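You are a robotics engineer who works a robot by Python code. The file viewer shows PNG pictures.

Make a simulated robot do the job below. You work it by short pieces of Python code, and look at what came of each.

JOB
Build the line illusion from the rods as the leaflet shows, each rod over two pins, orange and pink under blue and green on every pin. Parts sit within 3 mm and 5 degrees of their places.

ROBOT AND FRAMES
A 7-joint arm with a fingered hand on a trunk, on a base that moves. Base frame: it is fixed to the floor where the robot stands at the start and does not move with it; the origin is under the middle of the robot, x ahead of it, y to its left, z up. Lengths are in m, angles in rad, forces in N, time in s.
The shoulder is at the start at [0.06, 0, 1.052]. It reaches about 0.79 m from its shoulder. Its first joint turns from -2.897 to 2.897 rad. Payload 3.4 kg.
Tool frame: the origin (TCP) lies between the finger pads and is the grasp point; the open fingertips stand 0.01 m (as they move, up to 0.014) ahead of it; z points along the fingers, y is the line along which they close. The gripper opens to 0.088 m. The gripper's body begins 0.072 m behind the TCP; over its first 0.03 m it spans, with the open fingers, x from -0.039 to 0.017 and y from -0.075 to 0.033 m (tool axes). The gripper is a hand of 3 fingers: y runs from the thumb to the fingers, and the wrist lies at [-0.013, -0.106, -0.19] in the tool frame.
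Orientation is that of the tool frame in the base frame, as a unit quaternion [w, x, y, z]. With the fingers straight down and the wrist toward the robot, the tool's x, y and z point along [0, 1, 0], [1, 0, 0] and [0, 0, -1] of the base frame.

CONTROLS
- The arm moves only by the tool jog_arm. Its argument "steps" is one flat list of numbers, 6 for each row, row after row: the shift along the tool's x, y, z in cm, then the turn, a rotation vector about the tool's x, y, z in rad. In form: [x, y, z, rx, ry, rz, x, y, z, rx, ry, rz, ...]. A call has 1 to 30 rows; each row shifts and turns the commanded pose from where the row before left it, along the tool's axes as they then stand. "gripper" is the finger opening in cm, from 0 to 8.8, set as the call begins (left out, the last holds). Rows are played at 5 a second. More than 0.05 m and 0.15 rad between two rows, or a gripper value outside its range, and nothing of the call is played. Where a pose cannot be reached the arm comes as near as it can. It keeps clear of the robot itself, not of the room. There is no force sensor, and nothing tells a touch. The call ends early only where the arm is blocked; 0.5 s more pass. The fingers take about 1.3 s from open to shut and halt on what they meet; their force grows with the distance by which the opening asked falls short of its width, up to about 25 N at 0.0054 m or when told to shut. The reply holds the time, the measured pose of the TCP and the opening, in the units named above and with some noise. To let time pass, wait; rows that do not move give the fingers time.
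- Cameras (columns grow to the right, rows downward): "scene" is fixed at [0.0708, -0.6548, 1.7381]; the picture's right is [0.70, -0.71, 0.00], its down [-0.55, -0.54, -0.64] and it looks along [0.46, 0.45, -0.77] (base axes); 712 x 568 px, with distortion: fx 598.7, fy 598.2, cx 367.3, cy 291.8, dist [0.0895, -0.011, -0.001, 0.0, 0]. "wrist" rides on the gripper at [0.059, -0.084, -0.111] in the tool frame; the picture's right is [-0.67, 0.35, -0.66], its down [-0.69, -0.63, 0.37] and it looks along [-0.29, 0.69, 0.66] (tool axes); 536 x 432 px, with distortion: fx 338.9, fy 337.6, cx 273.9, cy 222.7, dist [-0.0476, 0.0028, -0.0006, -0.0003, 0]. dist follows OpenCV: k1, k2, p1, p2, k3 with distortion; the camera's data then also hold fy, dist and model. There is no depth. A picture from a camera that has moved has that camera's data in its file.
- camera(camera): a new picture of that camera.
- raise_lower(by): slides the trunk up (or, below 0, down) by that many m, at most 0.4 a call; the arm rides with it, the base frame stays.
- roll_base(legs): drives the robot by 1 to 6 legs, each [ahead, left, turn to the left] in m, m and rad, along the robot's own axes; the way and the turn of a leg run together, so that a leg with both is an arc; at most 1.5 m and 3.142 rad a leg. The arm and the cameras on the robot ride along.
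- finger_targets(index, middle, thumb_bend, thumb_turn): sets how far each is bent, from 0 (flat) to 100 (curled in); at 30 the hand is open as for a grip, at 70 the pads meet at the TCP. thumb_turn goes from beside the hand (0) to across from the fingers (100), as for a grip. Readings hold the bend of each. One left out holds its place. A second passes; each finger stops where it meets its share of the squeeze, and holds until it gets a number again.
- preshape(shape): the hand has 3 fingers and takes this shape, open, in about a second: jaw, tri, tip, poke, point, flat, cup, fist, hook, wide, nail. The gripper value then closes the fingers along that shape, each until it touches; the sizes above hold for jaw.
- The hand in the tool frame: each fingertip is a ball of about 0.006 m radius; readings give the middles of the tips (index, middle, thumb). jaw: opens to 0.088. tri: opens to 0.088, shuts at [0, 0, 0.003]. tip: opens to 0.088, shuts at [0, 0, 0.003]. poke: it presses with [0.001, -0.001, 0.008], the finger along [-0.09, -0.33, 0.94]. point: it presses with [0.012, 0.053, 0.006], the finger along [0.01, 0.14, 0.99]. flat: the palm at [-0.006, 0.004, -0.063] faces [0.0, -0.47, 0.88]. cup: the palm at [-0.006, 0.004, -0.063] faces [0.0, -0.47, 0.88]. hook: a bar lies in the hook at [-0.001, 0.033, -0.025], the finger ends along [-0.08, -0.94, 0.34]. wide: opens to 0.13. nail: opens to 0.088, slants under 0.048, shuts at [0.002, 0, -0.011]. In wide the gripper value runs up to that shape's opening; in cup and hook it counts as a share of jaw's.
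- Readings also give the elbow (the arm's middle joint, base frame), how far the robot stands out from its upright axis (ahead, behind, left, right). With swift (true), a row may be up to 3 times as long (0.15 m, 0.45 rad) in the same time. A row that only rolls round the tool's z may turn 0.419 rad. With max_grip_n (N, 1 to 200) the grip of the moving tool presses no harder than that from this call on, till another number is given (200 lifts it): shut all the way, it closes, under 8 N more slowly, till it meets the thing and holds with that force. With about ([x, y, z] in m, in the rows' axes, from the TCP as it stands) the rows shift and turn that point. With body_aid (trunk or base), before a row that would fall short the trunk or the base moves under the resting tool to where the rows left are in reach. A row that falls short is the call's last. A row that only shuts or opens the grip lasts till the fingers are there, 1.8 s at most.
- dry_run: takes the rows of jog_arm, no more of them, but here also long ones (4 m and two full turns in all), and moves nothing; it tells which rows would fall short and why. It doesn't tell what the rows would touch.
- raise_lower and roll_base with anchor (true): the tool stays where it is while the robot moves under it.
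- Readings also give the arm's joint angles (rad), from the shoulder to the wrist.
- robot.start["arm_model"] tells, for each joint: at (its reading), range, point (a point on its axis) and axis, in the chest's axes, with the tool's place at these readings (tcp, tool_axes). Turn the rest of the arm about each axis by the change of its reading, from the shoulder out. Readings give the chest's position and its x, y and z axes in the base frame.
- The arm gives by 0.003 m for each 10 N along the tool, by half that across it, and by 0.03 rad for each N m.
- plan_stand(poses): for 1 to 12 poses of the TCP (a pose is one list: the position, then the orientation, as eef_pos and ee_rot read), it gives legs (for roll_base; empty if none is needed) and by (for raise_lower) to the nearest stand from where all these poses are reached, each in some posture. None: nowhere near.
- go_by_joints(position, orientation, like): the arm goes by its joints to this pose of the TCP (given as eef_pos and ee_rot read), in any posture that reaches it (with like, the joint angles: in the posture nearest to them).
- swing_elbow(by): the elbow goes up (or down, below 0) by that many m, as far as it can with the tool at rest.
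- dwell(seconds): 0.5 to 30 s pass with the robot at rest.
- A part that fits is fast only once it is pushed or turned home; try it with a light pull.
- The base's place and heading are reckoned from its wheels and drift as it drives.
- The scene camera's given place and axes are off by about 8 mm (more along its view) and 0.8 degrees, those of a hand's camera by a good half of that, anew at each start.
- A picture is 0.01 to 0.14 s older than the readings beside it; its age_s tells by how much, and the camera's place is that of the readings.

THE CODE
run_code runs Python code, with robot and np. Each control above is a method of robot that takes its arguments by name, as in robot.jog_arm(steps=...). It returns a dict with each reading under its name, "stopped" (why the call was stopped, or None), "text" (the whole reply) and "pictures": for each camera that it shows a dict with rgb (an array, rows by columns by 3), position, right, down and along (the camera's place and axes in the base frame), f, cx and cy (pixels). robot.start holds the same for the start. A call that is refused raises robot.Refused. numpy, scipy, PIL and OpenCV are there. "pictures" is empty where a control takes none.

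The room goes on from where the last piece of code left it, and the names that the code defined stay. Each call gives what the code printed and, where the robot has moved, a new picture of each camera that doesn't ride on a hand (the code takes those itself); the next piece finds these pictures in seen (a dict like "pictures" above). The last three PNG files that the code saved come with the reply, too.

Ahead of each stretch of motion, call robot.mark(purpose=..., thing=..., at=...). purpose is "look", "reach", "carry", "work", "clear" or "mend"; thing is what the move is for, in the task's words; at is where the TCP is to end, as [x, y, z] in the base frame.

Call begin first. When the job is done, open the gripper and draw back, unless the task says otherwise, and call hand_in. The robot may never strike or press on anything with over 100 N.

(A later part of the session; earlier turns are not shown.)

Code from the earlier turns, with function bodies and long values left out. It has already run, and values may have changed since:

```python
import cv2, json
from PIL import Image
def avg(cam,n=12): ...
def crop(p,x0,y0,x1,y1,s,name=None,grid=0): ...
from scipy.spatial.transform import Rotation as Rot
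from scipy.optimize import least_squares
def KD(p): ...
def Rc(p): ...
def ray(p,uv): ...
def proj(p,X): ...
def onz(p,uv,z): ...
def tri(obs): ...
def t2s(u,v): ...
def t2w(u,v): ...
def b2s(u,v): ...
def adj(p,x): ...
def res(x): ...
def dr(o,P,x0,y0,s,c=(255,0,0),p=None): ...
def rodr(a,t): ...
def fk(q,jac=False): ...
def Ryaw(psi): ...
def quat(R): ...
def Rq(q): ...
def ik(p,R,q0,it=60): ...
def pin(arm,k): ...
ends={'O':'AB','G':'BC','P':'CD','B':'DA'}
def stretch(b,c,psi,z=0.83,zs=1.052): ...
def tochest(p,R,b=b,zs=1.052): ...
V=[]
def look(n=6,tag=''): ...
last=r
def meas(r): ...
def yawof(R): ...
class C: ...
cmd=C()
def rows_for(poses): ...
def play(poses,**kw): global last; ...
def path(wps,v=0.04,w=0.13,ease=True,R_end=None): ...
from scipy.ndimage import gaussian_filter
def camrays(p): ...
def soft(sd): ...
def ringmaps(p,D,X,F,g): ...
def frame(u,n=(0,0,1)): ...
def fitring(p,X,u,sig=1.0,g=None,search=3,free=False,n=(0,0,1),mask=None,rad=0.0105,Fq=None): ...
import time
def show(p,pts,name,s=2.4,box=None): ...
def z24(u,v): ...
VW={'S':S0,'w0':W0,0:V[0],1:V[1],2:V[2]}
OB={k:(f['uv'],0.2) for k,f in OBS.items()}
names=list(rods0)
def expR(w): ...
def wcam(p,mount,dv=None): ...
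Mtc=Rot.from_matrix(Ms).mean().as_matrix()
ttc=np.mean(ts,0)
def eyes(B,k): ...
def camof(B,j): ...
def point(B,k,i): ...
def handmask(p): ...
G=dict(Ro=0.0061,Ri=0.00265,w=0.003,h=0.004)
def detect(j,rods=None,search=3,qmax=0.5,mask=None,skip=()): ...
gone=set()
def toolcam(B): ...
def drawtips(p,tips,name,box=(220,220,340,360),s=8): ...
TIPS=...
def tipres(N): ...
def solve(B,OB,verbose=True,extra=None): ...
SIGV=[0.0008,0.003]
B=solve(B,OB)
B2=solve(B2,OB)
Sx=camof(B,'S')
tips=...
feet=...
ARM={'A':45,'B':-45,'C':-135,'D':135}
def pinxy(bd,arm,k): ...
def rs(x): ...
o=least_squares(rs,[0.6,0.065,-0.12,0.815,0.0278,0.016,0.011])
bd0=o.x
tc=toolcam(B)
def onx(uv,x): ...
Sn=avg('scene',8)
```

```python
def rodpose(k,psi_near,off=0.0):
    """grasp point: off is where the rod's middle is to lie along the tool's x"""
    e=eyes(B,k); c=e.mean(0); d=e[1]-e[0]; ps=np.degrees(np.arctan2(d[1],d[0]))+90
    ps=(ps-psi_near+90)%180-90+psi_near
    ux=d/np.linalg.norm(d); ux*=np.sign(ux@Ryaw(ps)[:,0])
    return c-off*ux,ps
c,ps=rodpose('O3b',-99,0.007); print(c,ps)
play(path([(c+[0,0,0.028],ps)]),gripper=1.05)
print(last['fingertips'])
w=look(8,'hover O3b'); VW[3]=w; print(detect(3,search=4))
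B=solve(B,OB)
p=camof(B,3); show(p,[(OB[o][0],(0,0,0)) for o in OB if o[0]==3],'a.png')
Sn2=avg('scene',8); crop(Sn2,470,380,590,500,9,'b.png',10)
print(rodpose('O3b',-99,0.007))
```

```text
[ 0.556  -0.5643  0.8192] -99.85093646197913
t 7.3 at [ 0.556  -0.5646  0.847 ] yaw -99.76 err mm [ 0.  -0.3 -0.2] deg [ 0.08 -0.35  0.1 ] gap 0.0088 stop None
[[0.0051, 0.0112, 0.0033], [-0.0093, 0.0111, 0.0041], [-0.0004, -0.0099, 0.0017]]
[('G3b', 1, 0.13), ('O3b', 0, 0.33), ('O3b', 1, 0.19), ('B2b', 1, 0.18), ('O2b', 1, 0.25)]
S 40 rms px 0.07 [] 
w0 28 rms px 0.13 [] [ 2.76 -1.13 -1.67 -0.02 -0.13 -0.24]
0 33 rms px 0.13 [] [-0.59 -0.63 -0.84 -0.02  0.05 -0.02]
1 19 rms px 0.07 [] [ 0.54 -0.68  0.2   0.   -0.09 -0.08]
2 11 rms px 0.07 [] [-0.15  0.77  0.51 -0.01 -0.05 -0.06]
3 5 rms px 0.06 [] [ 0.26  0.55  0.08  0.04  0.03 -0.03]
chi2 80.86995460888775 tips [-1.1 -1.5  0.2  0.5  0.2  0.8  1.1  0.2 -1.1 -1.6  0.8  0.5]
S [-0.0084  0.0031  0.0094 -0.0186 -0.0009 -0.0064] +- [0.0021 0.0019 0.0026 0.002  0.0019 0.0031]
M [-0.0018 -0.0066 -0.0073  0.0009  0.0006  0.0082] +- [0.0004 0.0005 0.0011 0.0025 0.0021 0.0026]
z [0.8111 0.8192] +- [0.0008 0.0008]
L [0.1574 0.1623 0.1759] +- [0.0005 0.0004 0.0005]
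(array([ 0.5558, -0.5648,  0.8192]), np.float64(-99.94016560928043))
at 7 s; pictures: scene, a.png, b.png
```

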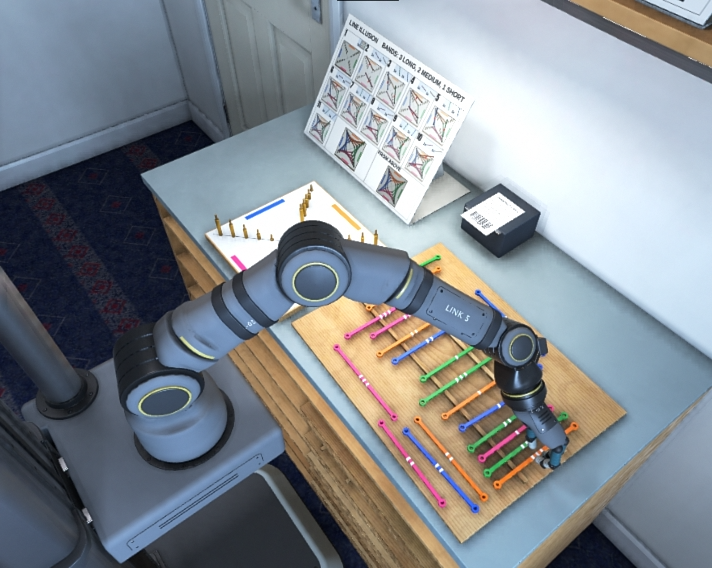

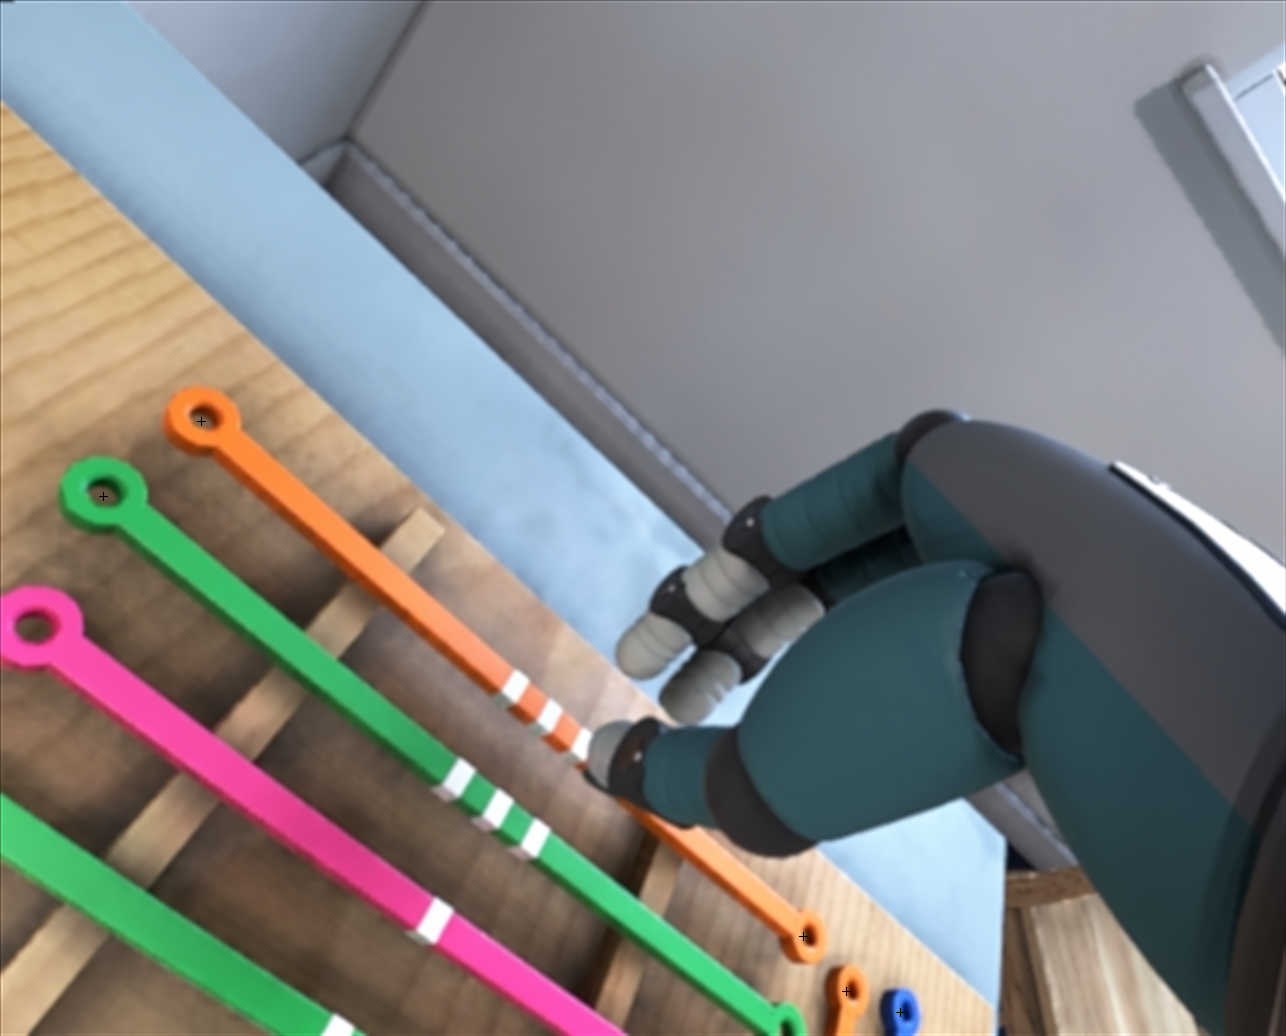

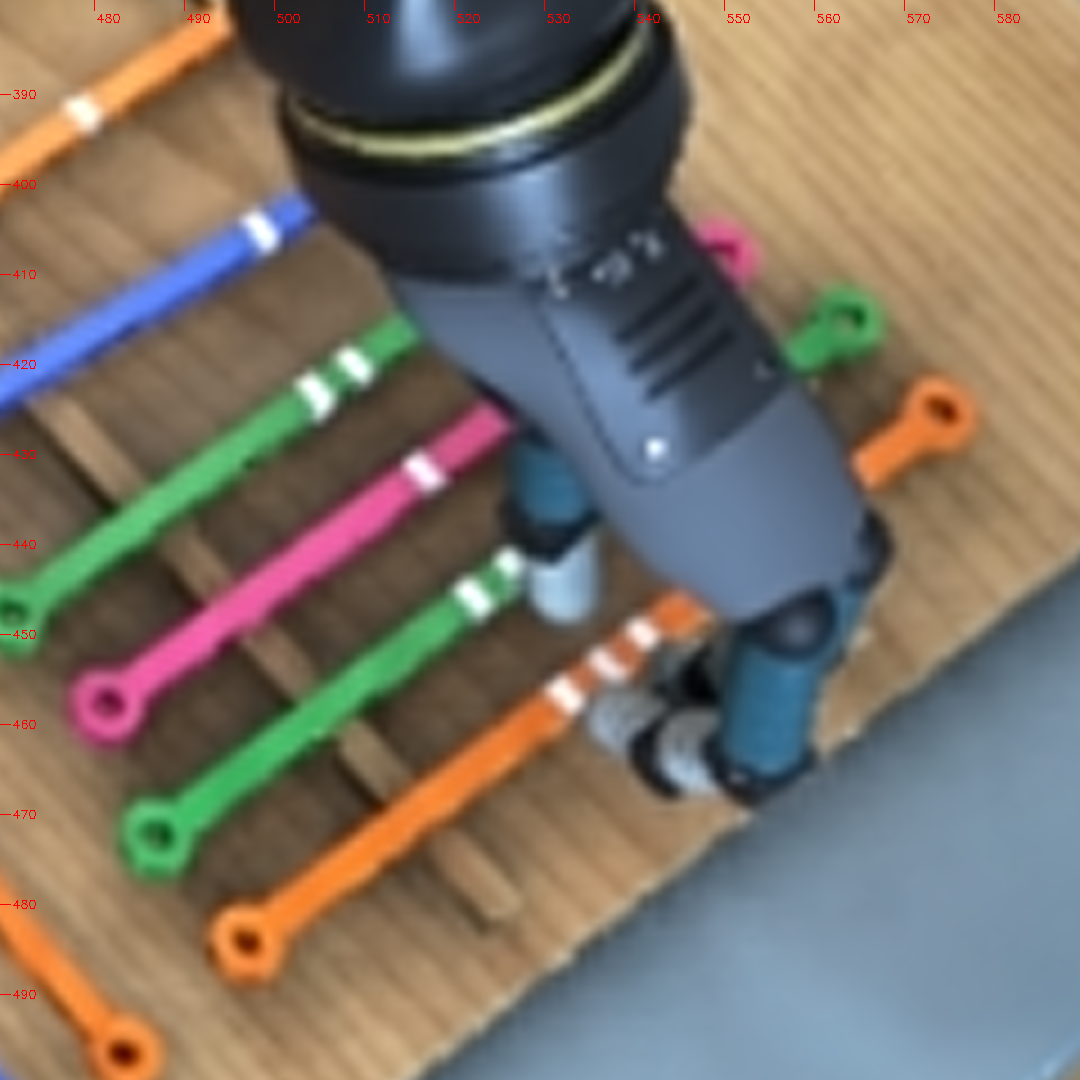

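```python
def toolof(p):
    tc=toolcam(B); R=Rc(p)@Rc(tc).T; return p['position']-R@tc['position'],R
pa,Ra=toolof(camof(B,3)); print(pa,pa-cmd.p,np.degrees(Rot.from_matrix(Ra@cmd.R.T).as_rotvec()))
print(proj(camof(B,'S'),[pa+Ra@np.array(t) for t in last['fingertips']]))
c,ps=rodpose('O3b',-99,0.007)
tgt=c+[0,0,0.003]-Ryaw(ps)@[0,0.0004,0]-(pa-cmd.p)*0.7
play(path([(tgt,ps)],v=0.012))
w=look(4,'pre'); crop(w,0,100,440,432,2.9,'a.png')
e=eyes(B,'O3b'); p=wcam(w,B['M'])
for i in (0,1):
    f=fitring(p,e[i],e[1-i]-e[i],sig=1.25,mask=handmask(p)); print(f and (f['uv'],f['s'],f['q']))
print(last['fingertips'])
```

```text
[ 0.5553 -0.5652  0.8468] [-0.0007 -0.0009 -0.0004] [ 0.0248 -0.2562 -0.0059]
[[544.6068 453.977 ]
 [538.0027 459.1309]
 [532.4954 445.0469]]
t 8.4 at [ 0.5577 -0.5635  0.822 ] yaw -99.76 err mm [ 1.3  0.3 -0.5] deg [-0.04 -0.46  0.18] gap 0.0088 stop None
(array([369.1479, 387.6313]), array([-2.7223, -1.0332]), 0.3475450021513673)
(array([101.5555, 146.1829]), array([-4.0353, -1.67  ]), 0.22385389264707317)
[[0.0051, 0.0112, 0.0033], [-0.0093, 0.0111, 0.0041], [-0.0004, -0.0099, 0.0017]]
at 8 s; pictures: scene, a.png
```

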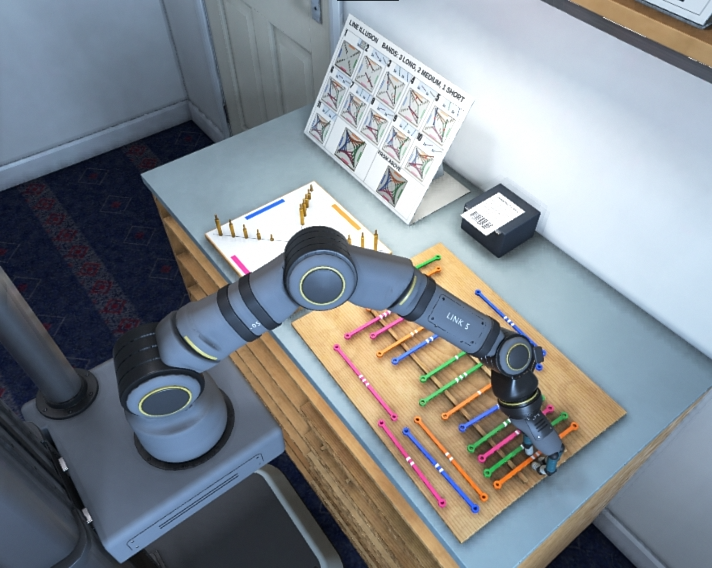

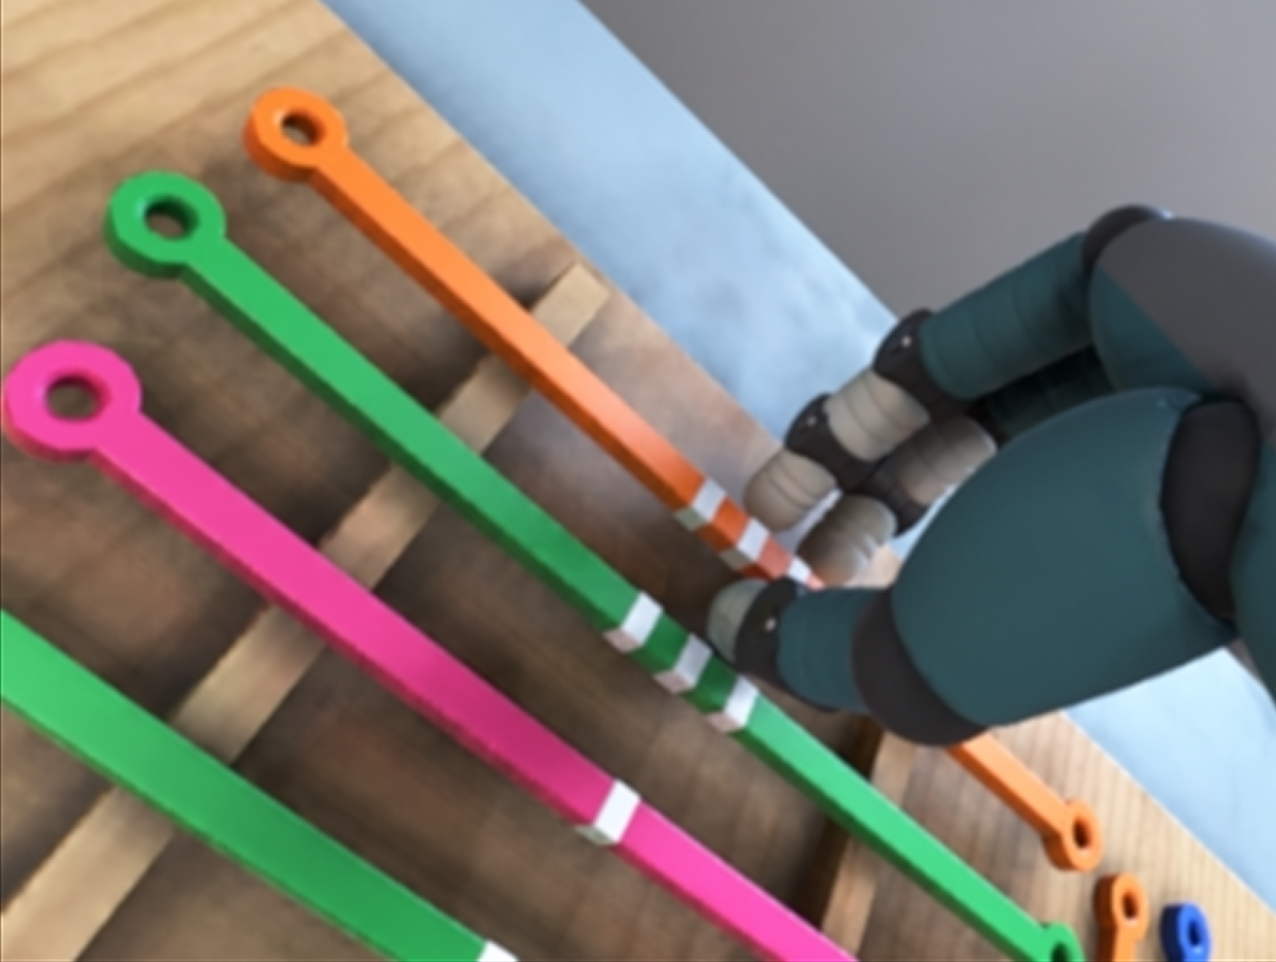

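```python
VW[4]=w; detect(4,search=5)
def still(n=1): return [(cmd.p.copy(),cmd.R.copy())]*n
play(still(1),gripper=0,max_grip_n=10)
print(last['fingertips'],last['bend'])
w=look(6,'grip'); crop(w,0,100,440,432,2.9,'a.png')
B=solve(B,OB)
p=wcam(w,B['M'],None); p4=camof(B,4); p['position'],p['right'],p['down'],p['along']=[p4[k] for k in('position','right','down','along')]
for k in ('O3b','G3b'):
  e=eyes(B,k)
  for i in (0,1):
    f=fitring(p,e[i],e[1-i]-e[i],sig=1.25,mask=handmask(p),search=5); print(k,i,f and (f['uv'],f['s'],f['q']))
pa,Ra=toolof(p4); print(pa-cmd.p,np.degrees(Rot.from_matrix(Ra@cmd.R.T).as_rotvec()),(eyes(B,'O3b')-pa)@Ra)
```

```text
t 9.6 at [ 0.5575 -0.5634  0.8219] yaw -99.76 err mm [ 1.1  0.4 -0.6] deg [-0.04 -0.46  0.18] gap 0.0005 stop None
[[0.0051, 0.0056, 0.0034], [-0.0091, 0.0067, 0.0046], [0.0003, -0.007, 0.0023]] [69.0, 69.0, 69.0, 100.0]
S 40 rms px 0.07 [] 
w0 28 rms px 0.13 [] [ 2.49 -1.06 -1.56 -0.01 -0.12 -0.23]
0 33 rms px 0.13 [] [-0.72 -0.68 -0.79 -0.02  0.05 -0.02]
1 19 rms px 0.07 [] [ 0.66 -0.64  0.12  0.   -0.09 -0.07]
2 11 rms px 0.07 [] [ 0.19  0.8   0.32 -0.01 -0.06 -0.05]
3 5 rms px 0.05 [] [ 0.77  0.52 -0.09  0.03  0.01 -0.02]
4 6 rms px 0.18 [] [-0.83  0.01  0.37  0.01  0.03 -0.03]
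chi2 89.39782087611754 tips [-1.1 -1.5  0.2  0.5  0.2  0.9  1.1  0.2 -1.1 -1.6  0.7  0.5]
S [-0.0085  0.0027  0.0099 -0.0186 -0.0009 -0.0062] +- [0.002  0.0019 0.0025 0.002  0.0019 0.0029]
M [-0.0019 -0.0066 -0.0072  0.001   0.0007  0.0081] +- [0.0004 0.0005 0.001  0.0024 0.002  0.0024]
z [0.8107 0.8188] +- [0.0007 0.0007]
L [0.1575 0.1625 0.1761] +- [0.0004 0.0004 0.0005]
O3b 0 (array([370.7067, 384.3313]), array([ 1.4381, -3.3905]), 0.3900927332340918)
O3b 1 (array([ 98.1426, 147.0963]), array([-3.8521,  0.8353]), 0.2136386663271102)
G3b 0 None
G3b 1 (array([ 55.8876, 176.7569]), array([-1.0896, -0.5361]), 0.15162090854506444)
[-0.0002 -0.0012 -0.0003] [-0.0209 -0.3313  0.2456] [[-0.081  -0.0004  0.003 ]
 [ 0.0951  0.0004  0.004 ]]
at 10 s; pictures: scene, a.png
```

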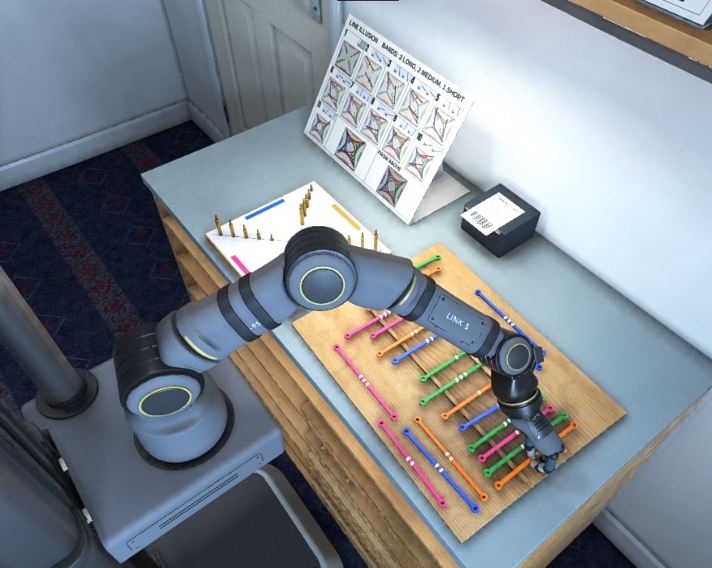

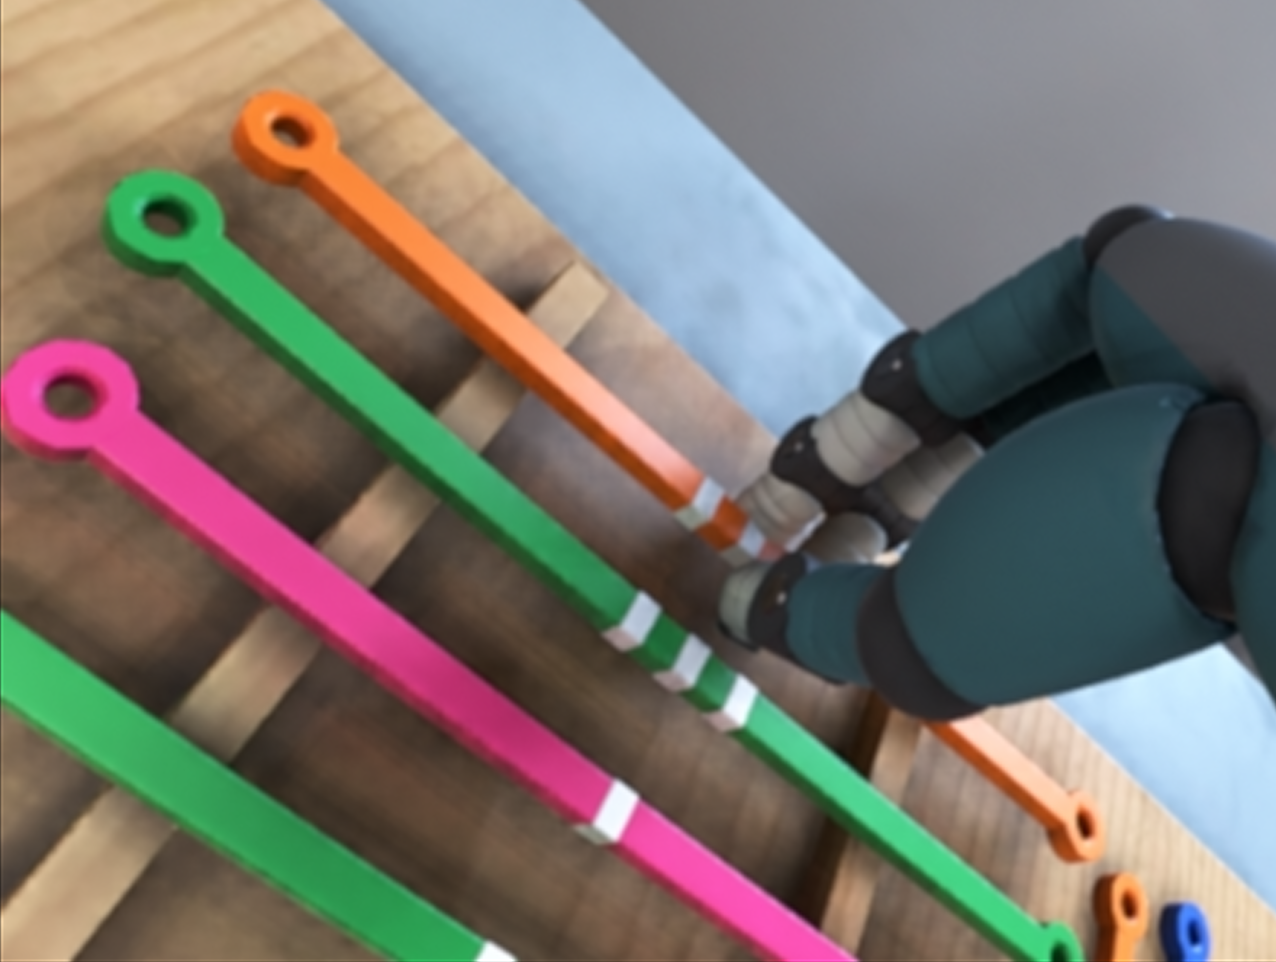

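```python
def rodmaps(p,D,c,Rr,L,nb,g=G):
    o=Rr.T@(p['position']-c); d=D@Rr; sds=[];bd_=[]
    for z in np.linspace(g['h']/2,-g['h']/2,5):
        t=(z-o[2])/d[...,2]; x=o[0]+t*d[...,0]; y=o[1]+t*d[...,1]; r=np.hypot(np.abs(x)-L/2,y)
        sd=np.maximum(np.minimum(r-g['Ro'],np.maximum(np.abs(y)-g['w'],np.abs(x)-L/2)),g['Ri']-r); sds.append(sd)
        if len(sds)==1: rt=r
        if len(sds)==3: xm,ym=x,y
    top=soft(sds[0]); an=np.maximum(soft(np.min(sds,0)),top)
    return top,an,rt,xm,ym
def fitrod(p,c,Rr,L,mask=None,sig=1.25,prior=None,xr=0.02,verbose=False):
    """6-dof fit of one rod; local colour models along its length"""
    Rm=Rc(p); Hh,Ww=p['rgb'].shape[:2]; st=[-L/2,L/2]+[s*x for s in(-1,1) for x in np.arange(L/2-0.017,xr,-0.013)]
    def setup(c,Rr):
        P=[]
        for n,x in enumerate(st):
            X=c+Rr[:,0]*x; uv=proj(p,X)[0]; dep=(X-p['position'])@Rm[:,2]; r=int(0.013/dep*p['f'])+4
            x0,x1=max(0,int(uv[0])-r),min(Ww,int(uv[0])+r+1); y0,y1=max(0,int(uv[1])-r),min(Hh,int(uv[1])+r+1)
            if x1-x0<6 or y1-y0<6 or dep<0.03: continue
            D=camrays(p)[y0:y1,x0:x1]@Rm.T; _,_,rt,xm,ym=rodmaps(p,D,c,Rr,L,0)
            sel=(np.hypot(xm-x,ym)<0.0105) if n<2 else ((np.abs(xm-x)<0.0065)&(np.abs(ym)<0.008))
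            if mask is not None: sel&=~mask[y0:y1,x0:x1]
            if sel.sum()<60: continue
            yy,xx=np.mgrid[y0:y1,x0:x1]; P.append((D,sel,p['rgb'][y0:y1,x0:x1][sel],(xx-uv[0])/r,(yy-uv[1])/r,n))
        return P
    reg=np.array([[0.7,-1,0,0,0,0],[0,0,1,-0.7,0,0],[0,0,0,0,.5,0],[0,0,0,0,0,.5]])*np.array([[1.5],[0.3],[1],[1]])
    def pose(x,c,Rr): return c+Rr@(x[:3]*1e-3),Rr@expR(x[3:]*[0.1,0.01,0.01])
    def rs(x,P,c,Rr,rep=False):
        cc,RR=pose(x-10,c,Rr); out=[];qs=[]
        for D,sel,Y,gx,gy,n in P:
            top,an,rt,_,_=rodmaps(p,D,cc,RR,L,0); hole=(1-an)*(rt<0.0044); bg=1-an-hole
            Bm=[gaussian_filter(a,sig,mode='nearest') for a in (top,an-top,hole,bg)]
            A=np.stack(Bm+[Bm[3]*gx,Bm[3]*gy],-1)[sel]
            co=np.linalg.lstsq(np.r_[A,reg],np.r_[Y,np.zeros((4,3))],rcond=None)[0]; e=np.r_[Y-A@co,-reg@co]; e=e-0.6*e.mean(1,keepdims=True); out.append(e.ravel())
            if rep: Yc=Y-Y.mean(0); Yc=Yc-0.6*Yc.mean(1,keepdims=True); qs.append((n,round(float(np.sqrt((e**2).sum()/(Yc**2).sum())),2)))
        if rep: return qs
        return np.concatenate(out)
    for it in range(2):
        P=setup(c,Rr); o=least_squares(rs,np.full(6,10.),args=(P,c,Rr),diff_step=0.005,loss='soft_l1',f_scale=8,max_nfev=15)
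        qs=rs(o.x,P,c,Rr,True); c,Rr=pose(o.x-10,c,Rr)
    return c,Rr,qs
def outline(o,p,c,Rr,L,box,s,col=(0,0,0)):
    a=np.linspace(0,2*np.pi,33)
    for sx in (-1,1):
        for r in (G['Ro'],G['Ri']): dr(o,c+np.c_[sx*L/2+r*np.cos(a),r*np.sin(a),0*a+0.002]@Rr.T,box[0],box[1],s,col,p)
        dr(o,c+np.c_[np.linspace(-L/2+.005,L/2-.005,20),np.full(20,sx*0.003),np.full(20,0.002)]@Rr.T,box[0],box[1],s,col,p)
def handmask(p=None):
    m=np.zeros((432,536),np.uint8)
    poly=np.array([(595,660),(660,560),(750,485),(940,400),(1286,560),(1286,1036),(1190,1036),(1020,775),(780,850),(665,830),(580,790),(585,730)])/2.4
    cv2.fillPoly(m,[poly.astype(np.int32)],1); return m>0
def tcam(w):
    t=toolcam(B); t['rgb']=w['rgb']; return t
FL=np.diag([1.,-1,-1])
def desc(c,Rr,L):
    e=Rot.from_matrix(Rr@FL).as_rotvec(); return 'c %s roll/pitch/yaw %s ends %s'%((c*1000).round(1),np.degrees(e).round(2),(np.array([c-Rr[:,0]*L/2,c+Rr[:,0]*L/2])*1000).round(1).ravel())
L3=B['L'][2]
for v_ in (VW[4],w):
    t0=time.time(); hc,hR,qs=fitrod(tcam(v_),np.array([0.007,0,0.0035]),FL,L3,handmask()); print(desc(hc,hR,L3),qs,time.time()-t0)
box=(60,110,400,420); o=crop(w,*box,3.8); outline(o,tcam(w),hc,hR,L3,box,3.8); Image.fromarray(o).save('a.png')
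crop(w,220,240,330,340,10,'b.png')
```

```text
c [ 6.8 -0.4  3. ] roll/pitch/yaw [-0.31  0.15 -0.14] ends [-81.2  -0.2   3.2  94.9  -0.6   2.8] [(0, 0.35), (1, 0.22), (2, 0.21), (3, 0.73), (4, 0.57), (6, 0.11), (7, 0.14), (8, 0.31), (9, 0.18)] 2.6411237716674805
c [ 6.7 -1.   1.7] roll/pitch/yaw [ 5.1   0.58 -1.74] ends [-81.3   1.6   2.7  94.7  -3.7   0.7] [(0, 0.41), (1, 0.22), (2, 0.22), (3, 0.23), (4, 0.33), (6, 0.11), (7, 0.14), (8, 0.29), (9, 0.2)] 5.607872247695923
at 10 s; pictures: a.png, b.png
```

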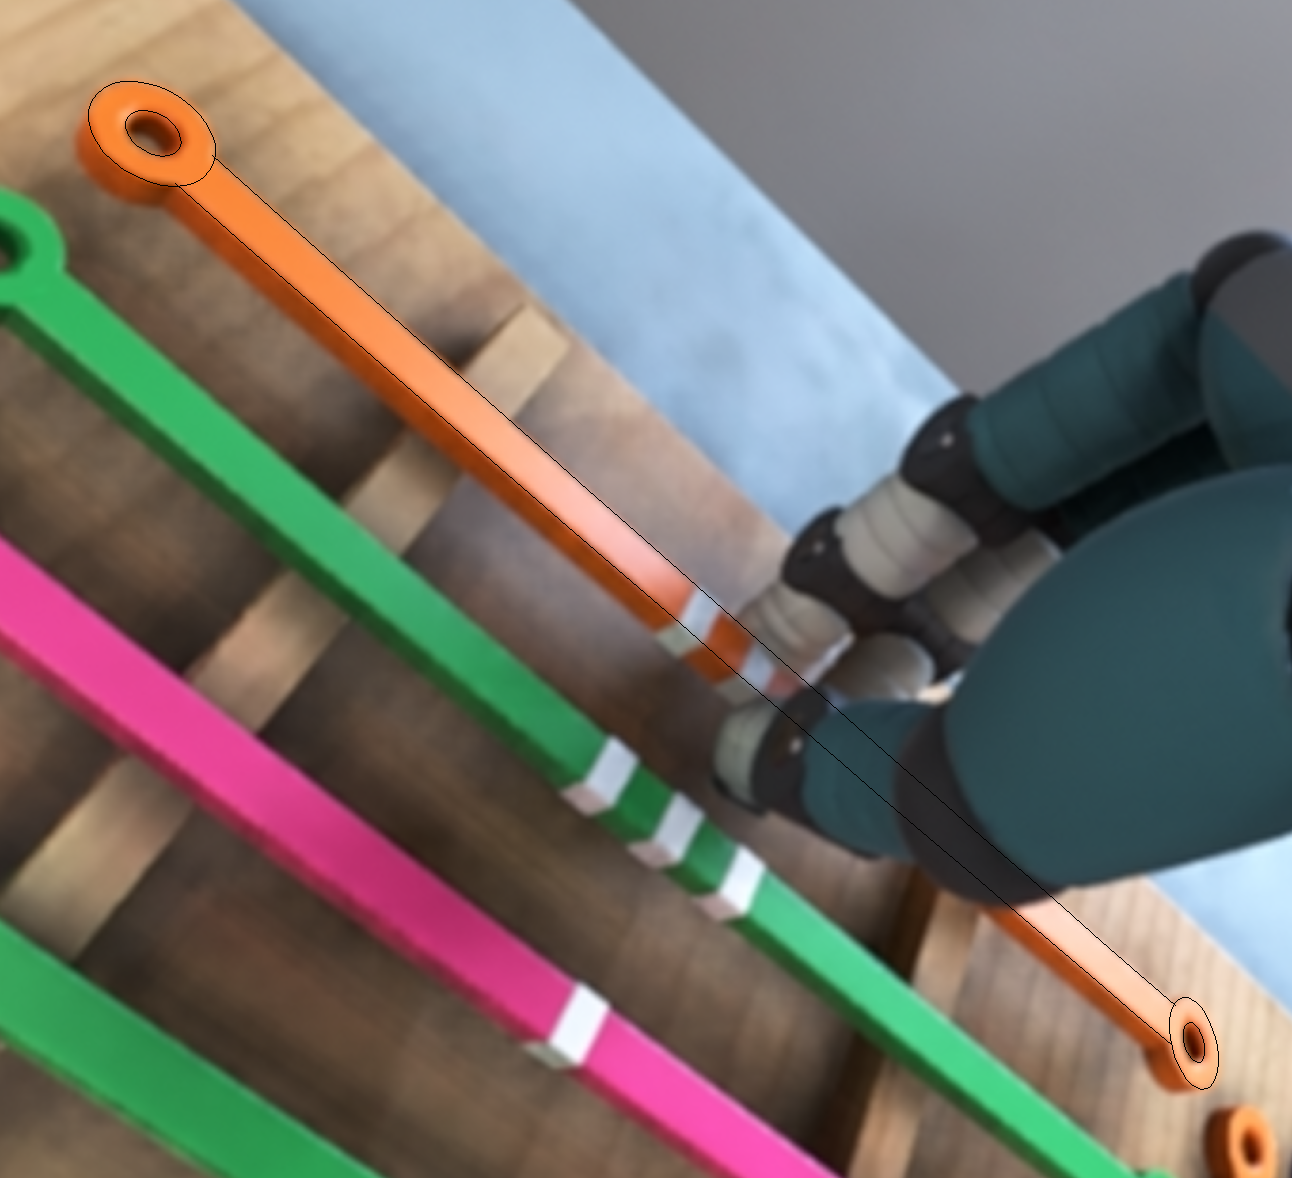

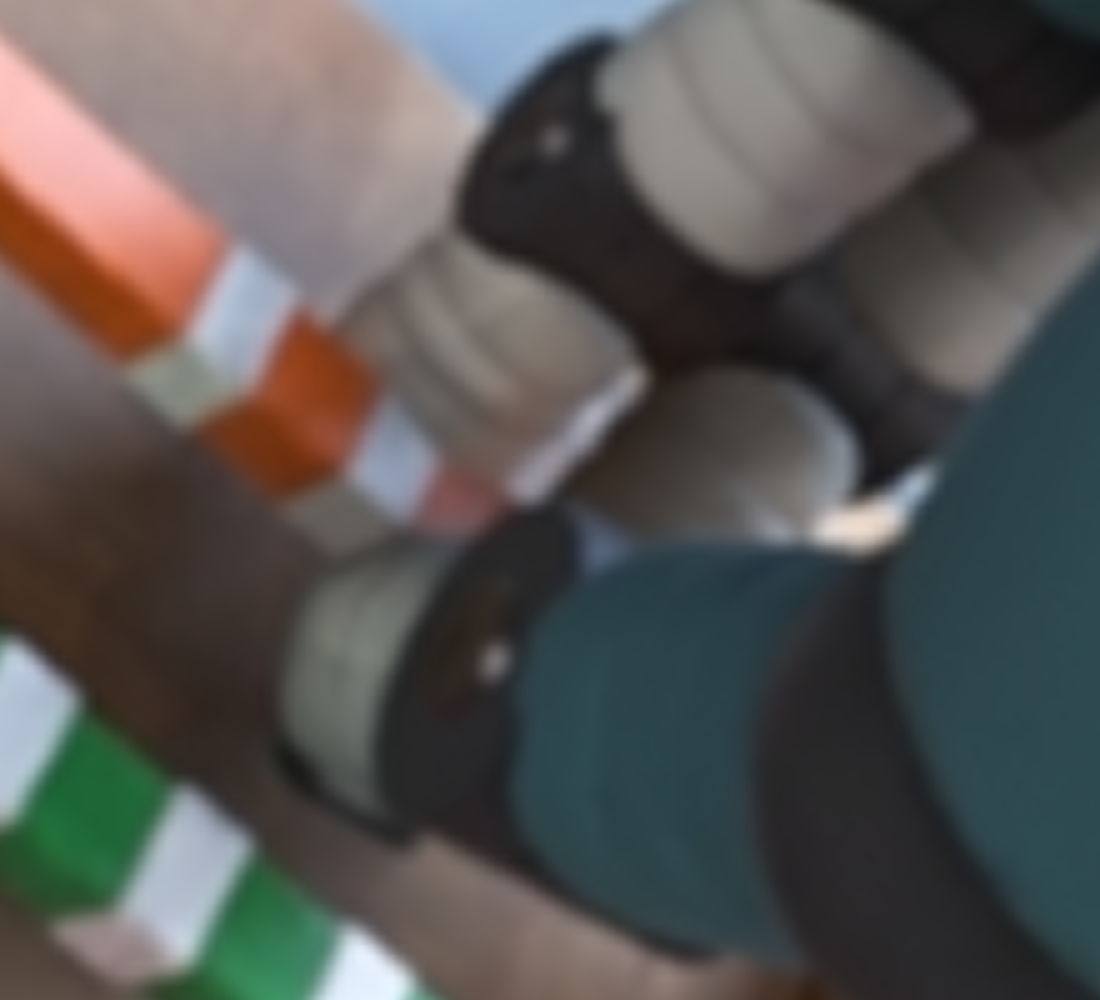

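```python
B['bd']=np.r_[bd0[:3],bd0[3]-0.0004,bd0[4:]]
def tipz(k): return B['bd'][3]+B['bd'][5]+k*B['bd'][6]
def placepose(col,k,z,psi_near,hc,hR,rollkeep=0.5,dxy=(0,0)):
    a,b_=[pinxy(B['bd'],arm,k) for arm in ends[col]]; u=np.r_[b_-a,0]; u/=np.linalg.norm(u); u*=np.sign(u@Ryaw(psi_near)[:,0])
    roll=Rot.from_matrix(hR@FL).as_rotvec()[0]
    Rr=frame(u)@expR([roll*rollkeep,0,0]); R=Rr@hR.T
    return np.r_[(a+b_)/2+dxy,z]-R@hc,R
tp,tR=placepose('O',0,0.90,-34,hc,hR); print(tp,yawof(tR))
robot.mark(purpose='carry',thing='long orange rod',at=[float(x) for x in tp-[0,0,0.07]])
p0=cmd.p.copy(); y0=yawof(cmd.R)
ps_=path([(p0+[0,0,0.02],y0)],v=0.01,ease=False)
sv=(cmd.p,cmd.R); cmd.p,cmd.R=ps_[-1]
ps_+=path([(p0+[0.005,0.04,0.065],y0+3),((0.63,-0.15,0.915),-58),(tp,yawof(tR))],R_end=tR); cmd.p,cmd.R=sv
print(len(ps_),robot.dry_run(steps=rows_for(ps_))['text'])
play(ps_)
print(last['fingertips'],last['joint angles'])
w=look(8,'O0 high'); VW[5]=w
hc,hR,qs=fitrod(tcam(w),hc,hR,L3,handmask()); print(desc(hc,hR,L3),qs)
p=wcam(w,B['M']); show(p,[(proj(p,np.r_[pinxy(B['bd'],a,k),tipz(k)])[0],(255,0,0)) for a in 'ABCD' for k in range(5)],'a.png')
```

```text
[0.6831 0.0921 0.9018] -35.64730272790475
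22 every row is in reach
fingertips at the last pose, as now bent (base frame): [[0.692, 0.092, 0.898], [0.684, 0.08, 0.899], [0.678, 0.095, 0.9]]
t 15.2 at [0.6829 0.0907 0.902 ] yaw -35.68 err mm [-0.2 -1.4  0.2] deg [-0.01 -0.18 -0.03] gap 0.0013 stop None
[[0.0042, 0.0061, 0.0028], [-0.0093, 0.006, 0.0042], [0.0003, -0.007, 0.0023]] [-0.812, 0.819, -0.052, 1.244, -0.761, 0.998, 1.662]
c [ 3.2 -5.8 -2.2] roll/pitch/yaw [35.03  2.99 -4.78] ends [-84.5  -0.3   4.3  90.8 -11.3  -8.6] [(0, 0.84), (1, 0.64), (2, 0.55), (3, 0.59), (4, 0.66), (6, 0.22), (7, 0.3), (8, 0.63), (9, 0.84)]
at 15 s; pictures: scene, a.png
```

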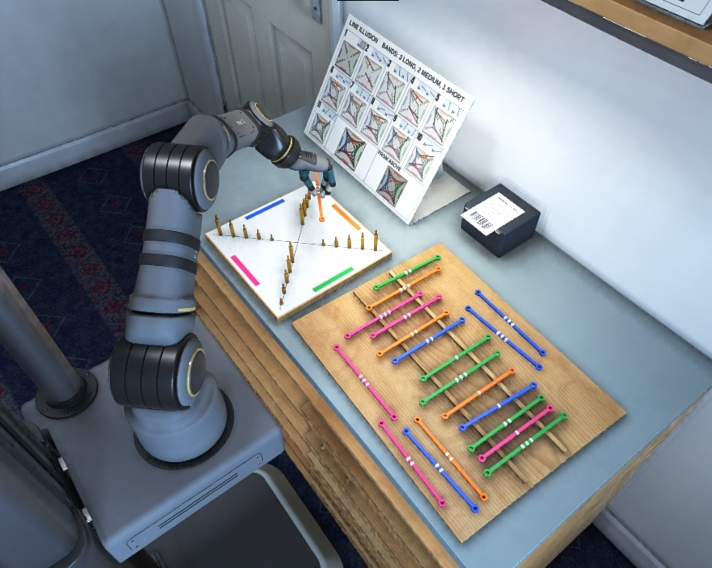

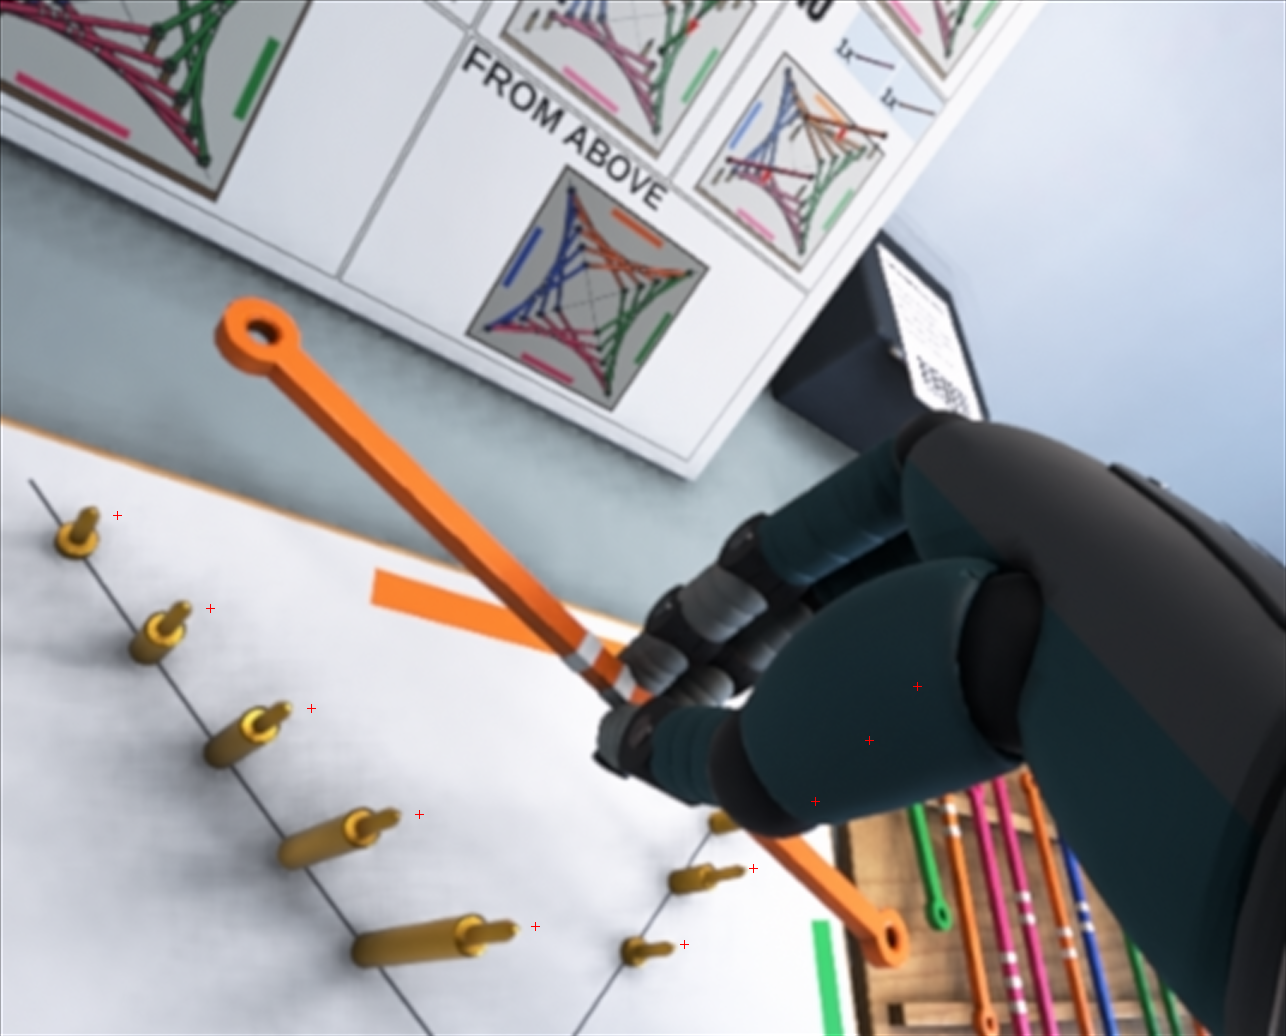

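```python
crop(w,10,190,230,420,5.2,'a.png',10)
tc=tcam(w)
def rod_from_eyes(tc,uvp,uvm,L,y0=-0.0005,roll=0):
    dp,dm=ray(tc,[uvp,uvm]); o=tc['position']
    def f(t):
        a,b_=o+t[0]*dp,o+t[1]*dm; s=(0-b_[0])/(a[0]-b_[0]); return [np.linalg.norm(a-b_)-L,(b_+s*(a-b_))[1]-y0]
    t=least_squares(f,[0.14,0.2]).x; a,b_=o+t[0]*dp,o+t[1]*dm
    return (a+b_)/2,frame(a-b_,(0,0,-1))@expR([roll,0,0])
c_,R_=rod_from_eyes(tc,z24(257,336),z24(885,937),L3); print(desc(c_,R_,L3))
hc,hR,qs=fitrod(tc,c_,R_,L3,handmask()); print(desc(hc,hR,L3),qs)
box=(60,110,400,420); o=crop(w,*box,3.8); outline(o,tcam(w),hc,hR,L3,box,3.8); Image.fromarray(o).save('b.png')
```

```text
c [ 6.9 -0.4  1.4] roll/pitch/yaw [-0.01  1.27  0.87] ends [-81.1  -1.7   3.4  94.9   0.9  -0.5]
c [ 6.6 -0.5  1.6] roll/pitch/yaw [4.17 1.57 0.73] ends [-81.4  -1.7   4.   94.6   0.7  -0.8] [(0, 0.37), (1, 0.14), (2, 0.45), (3, 0.11), (4, 0.12), (6, 0.08), (7, 0.08), (8, 0.17), (9, 0.39)]
at 15 s; pictures: a.png, b.png
```

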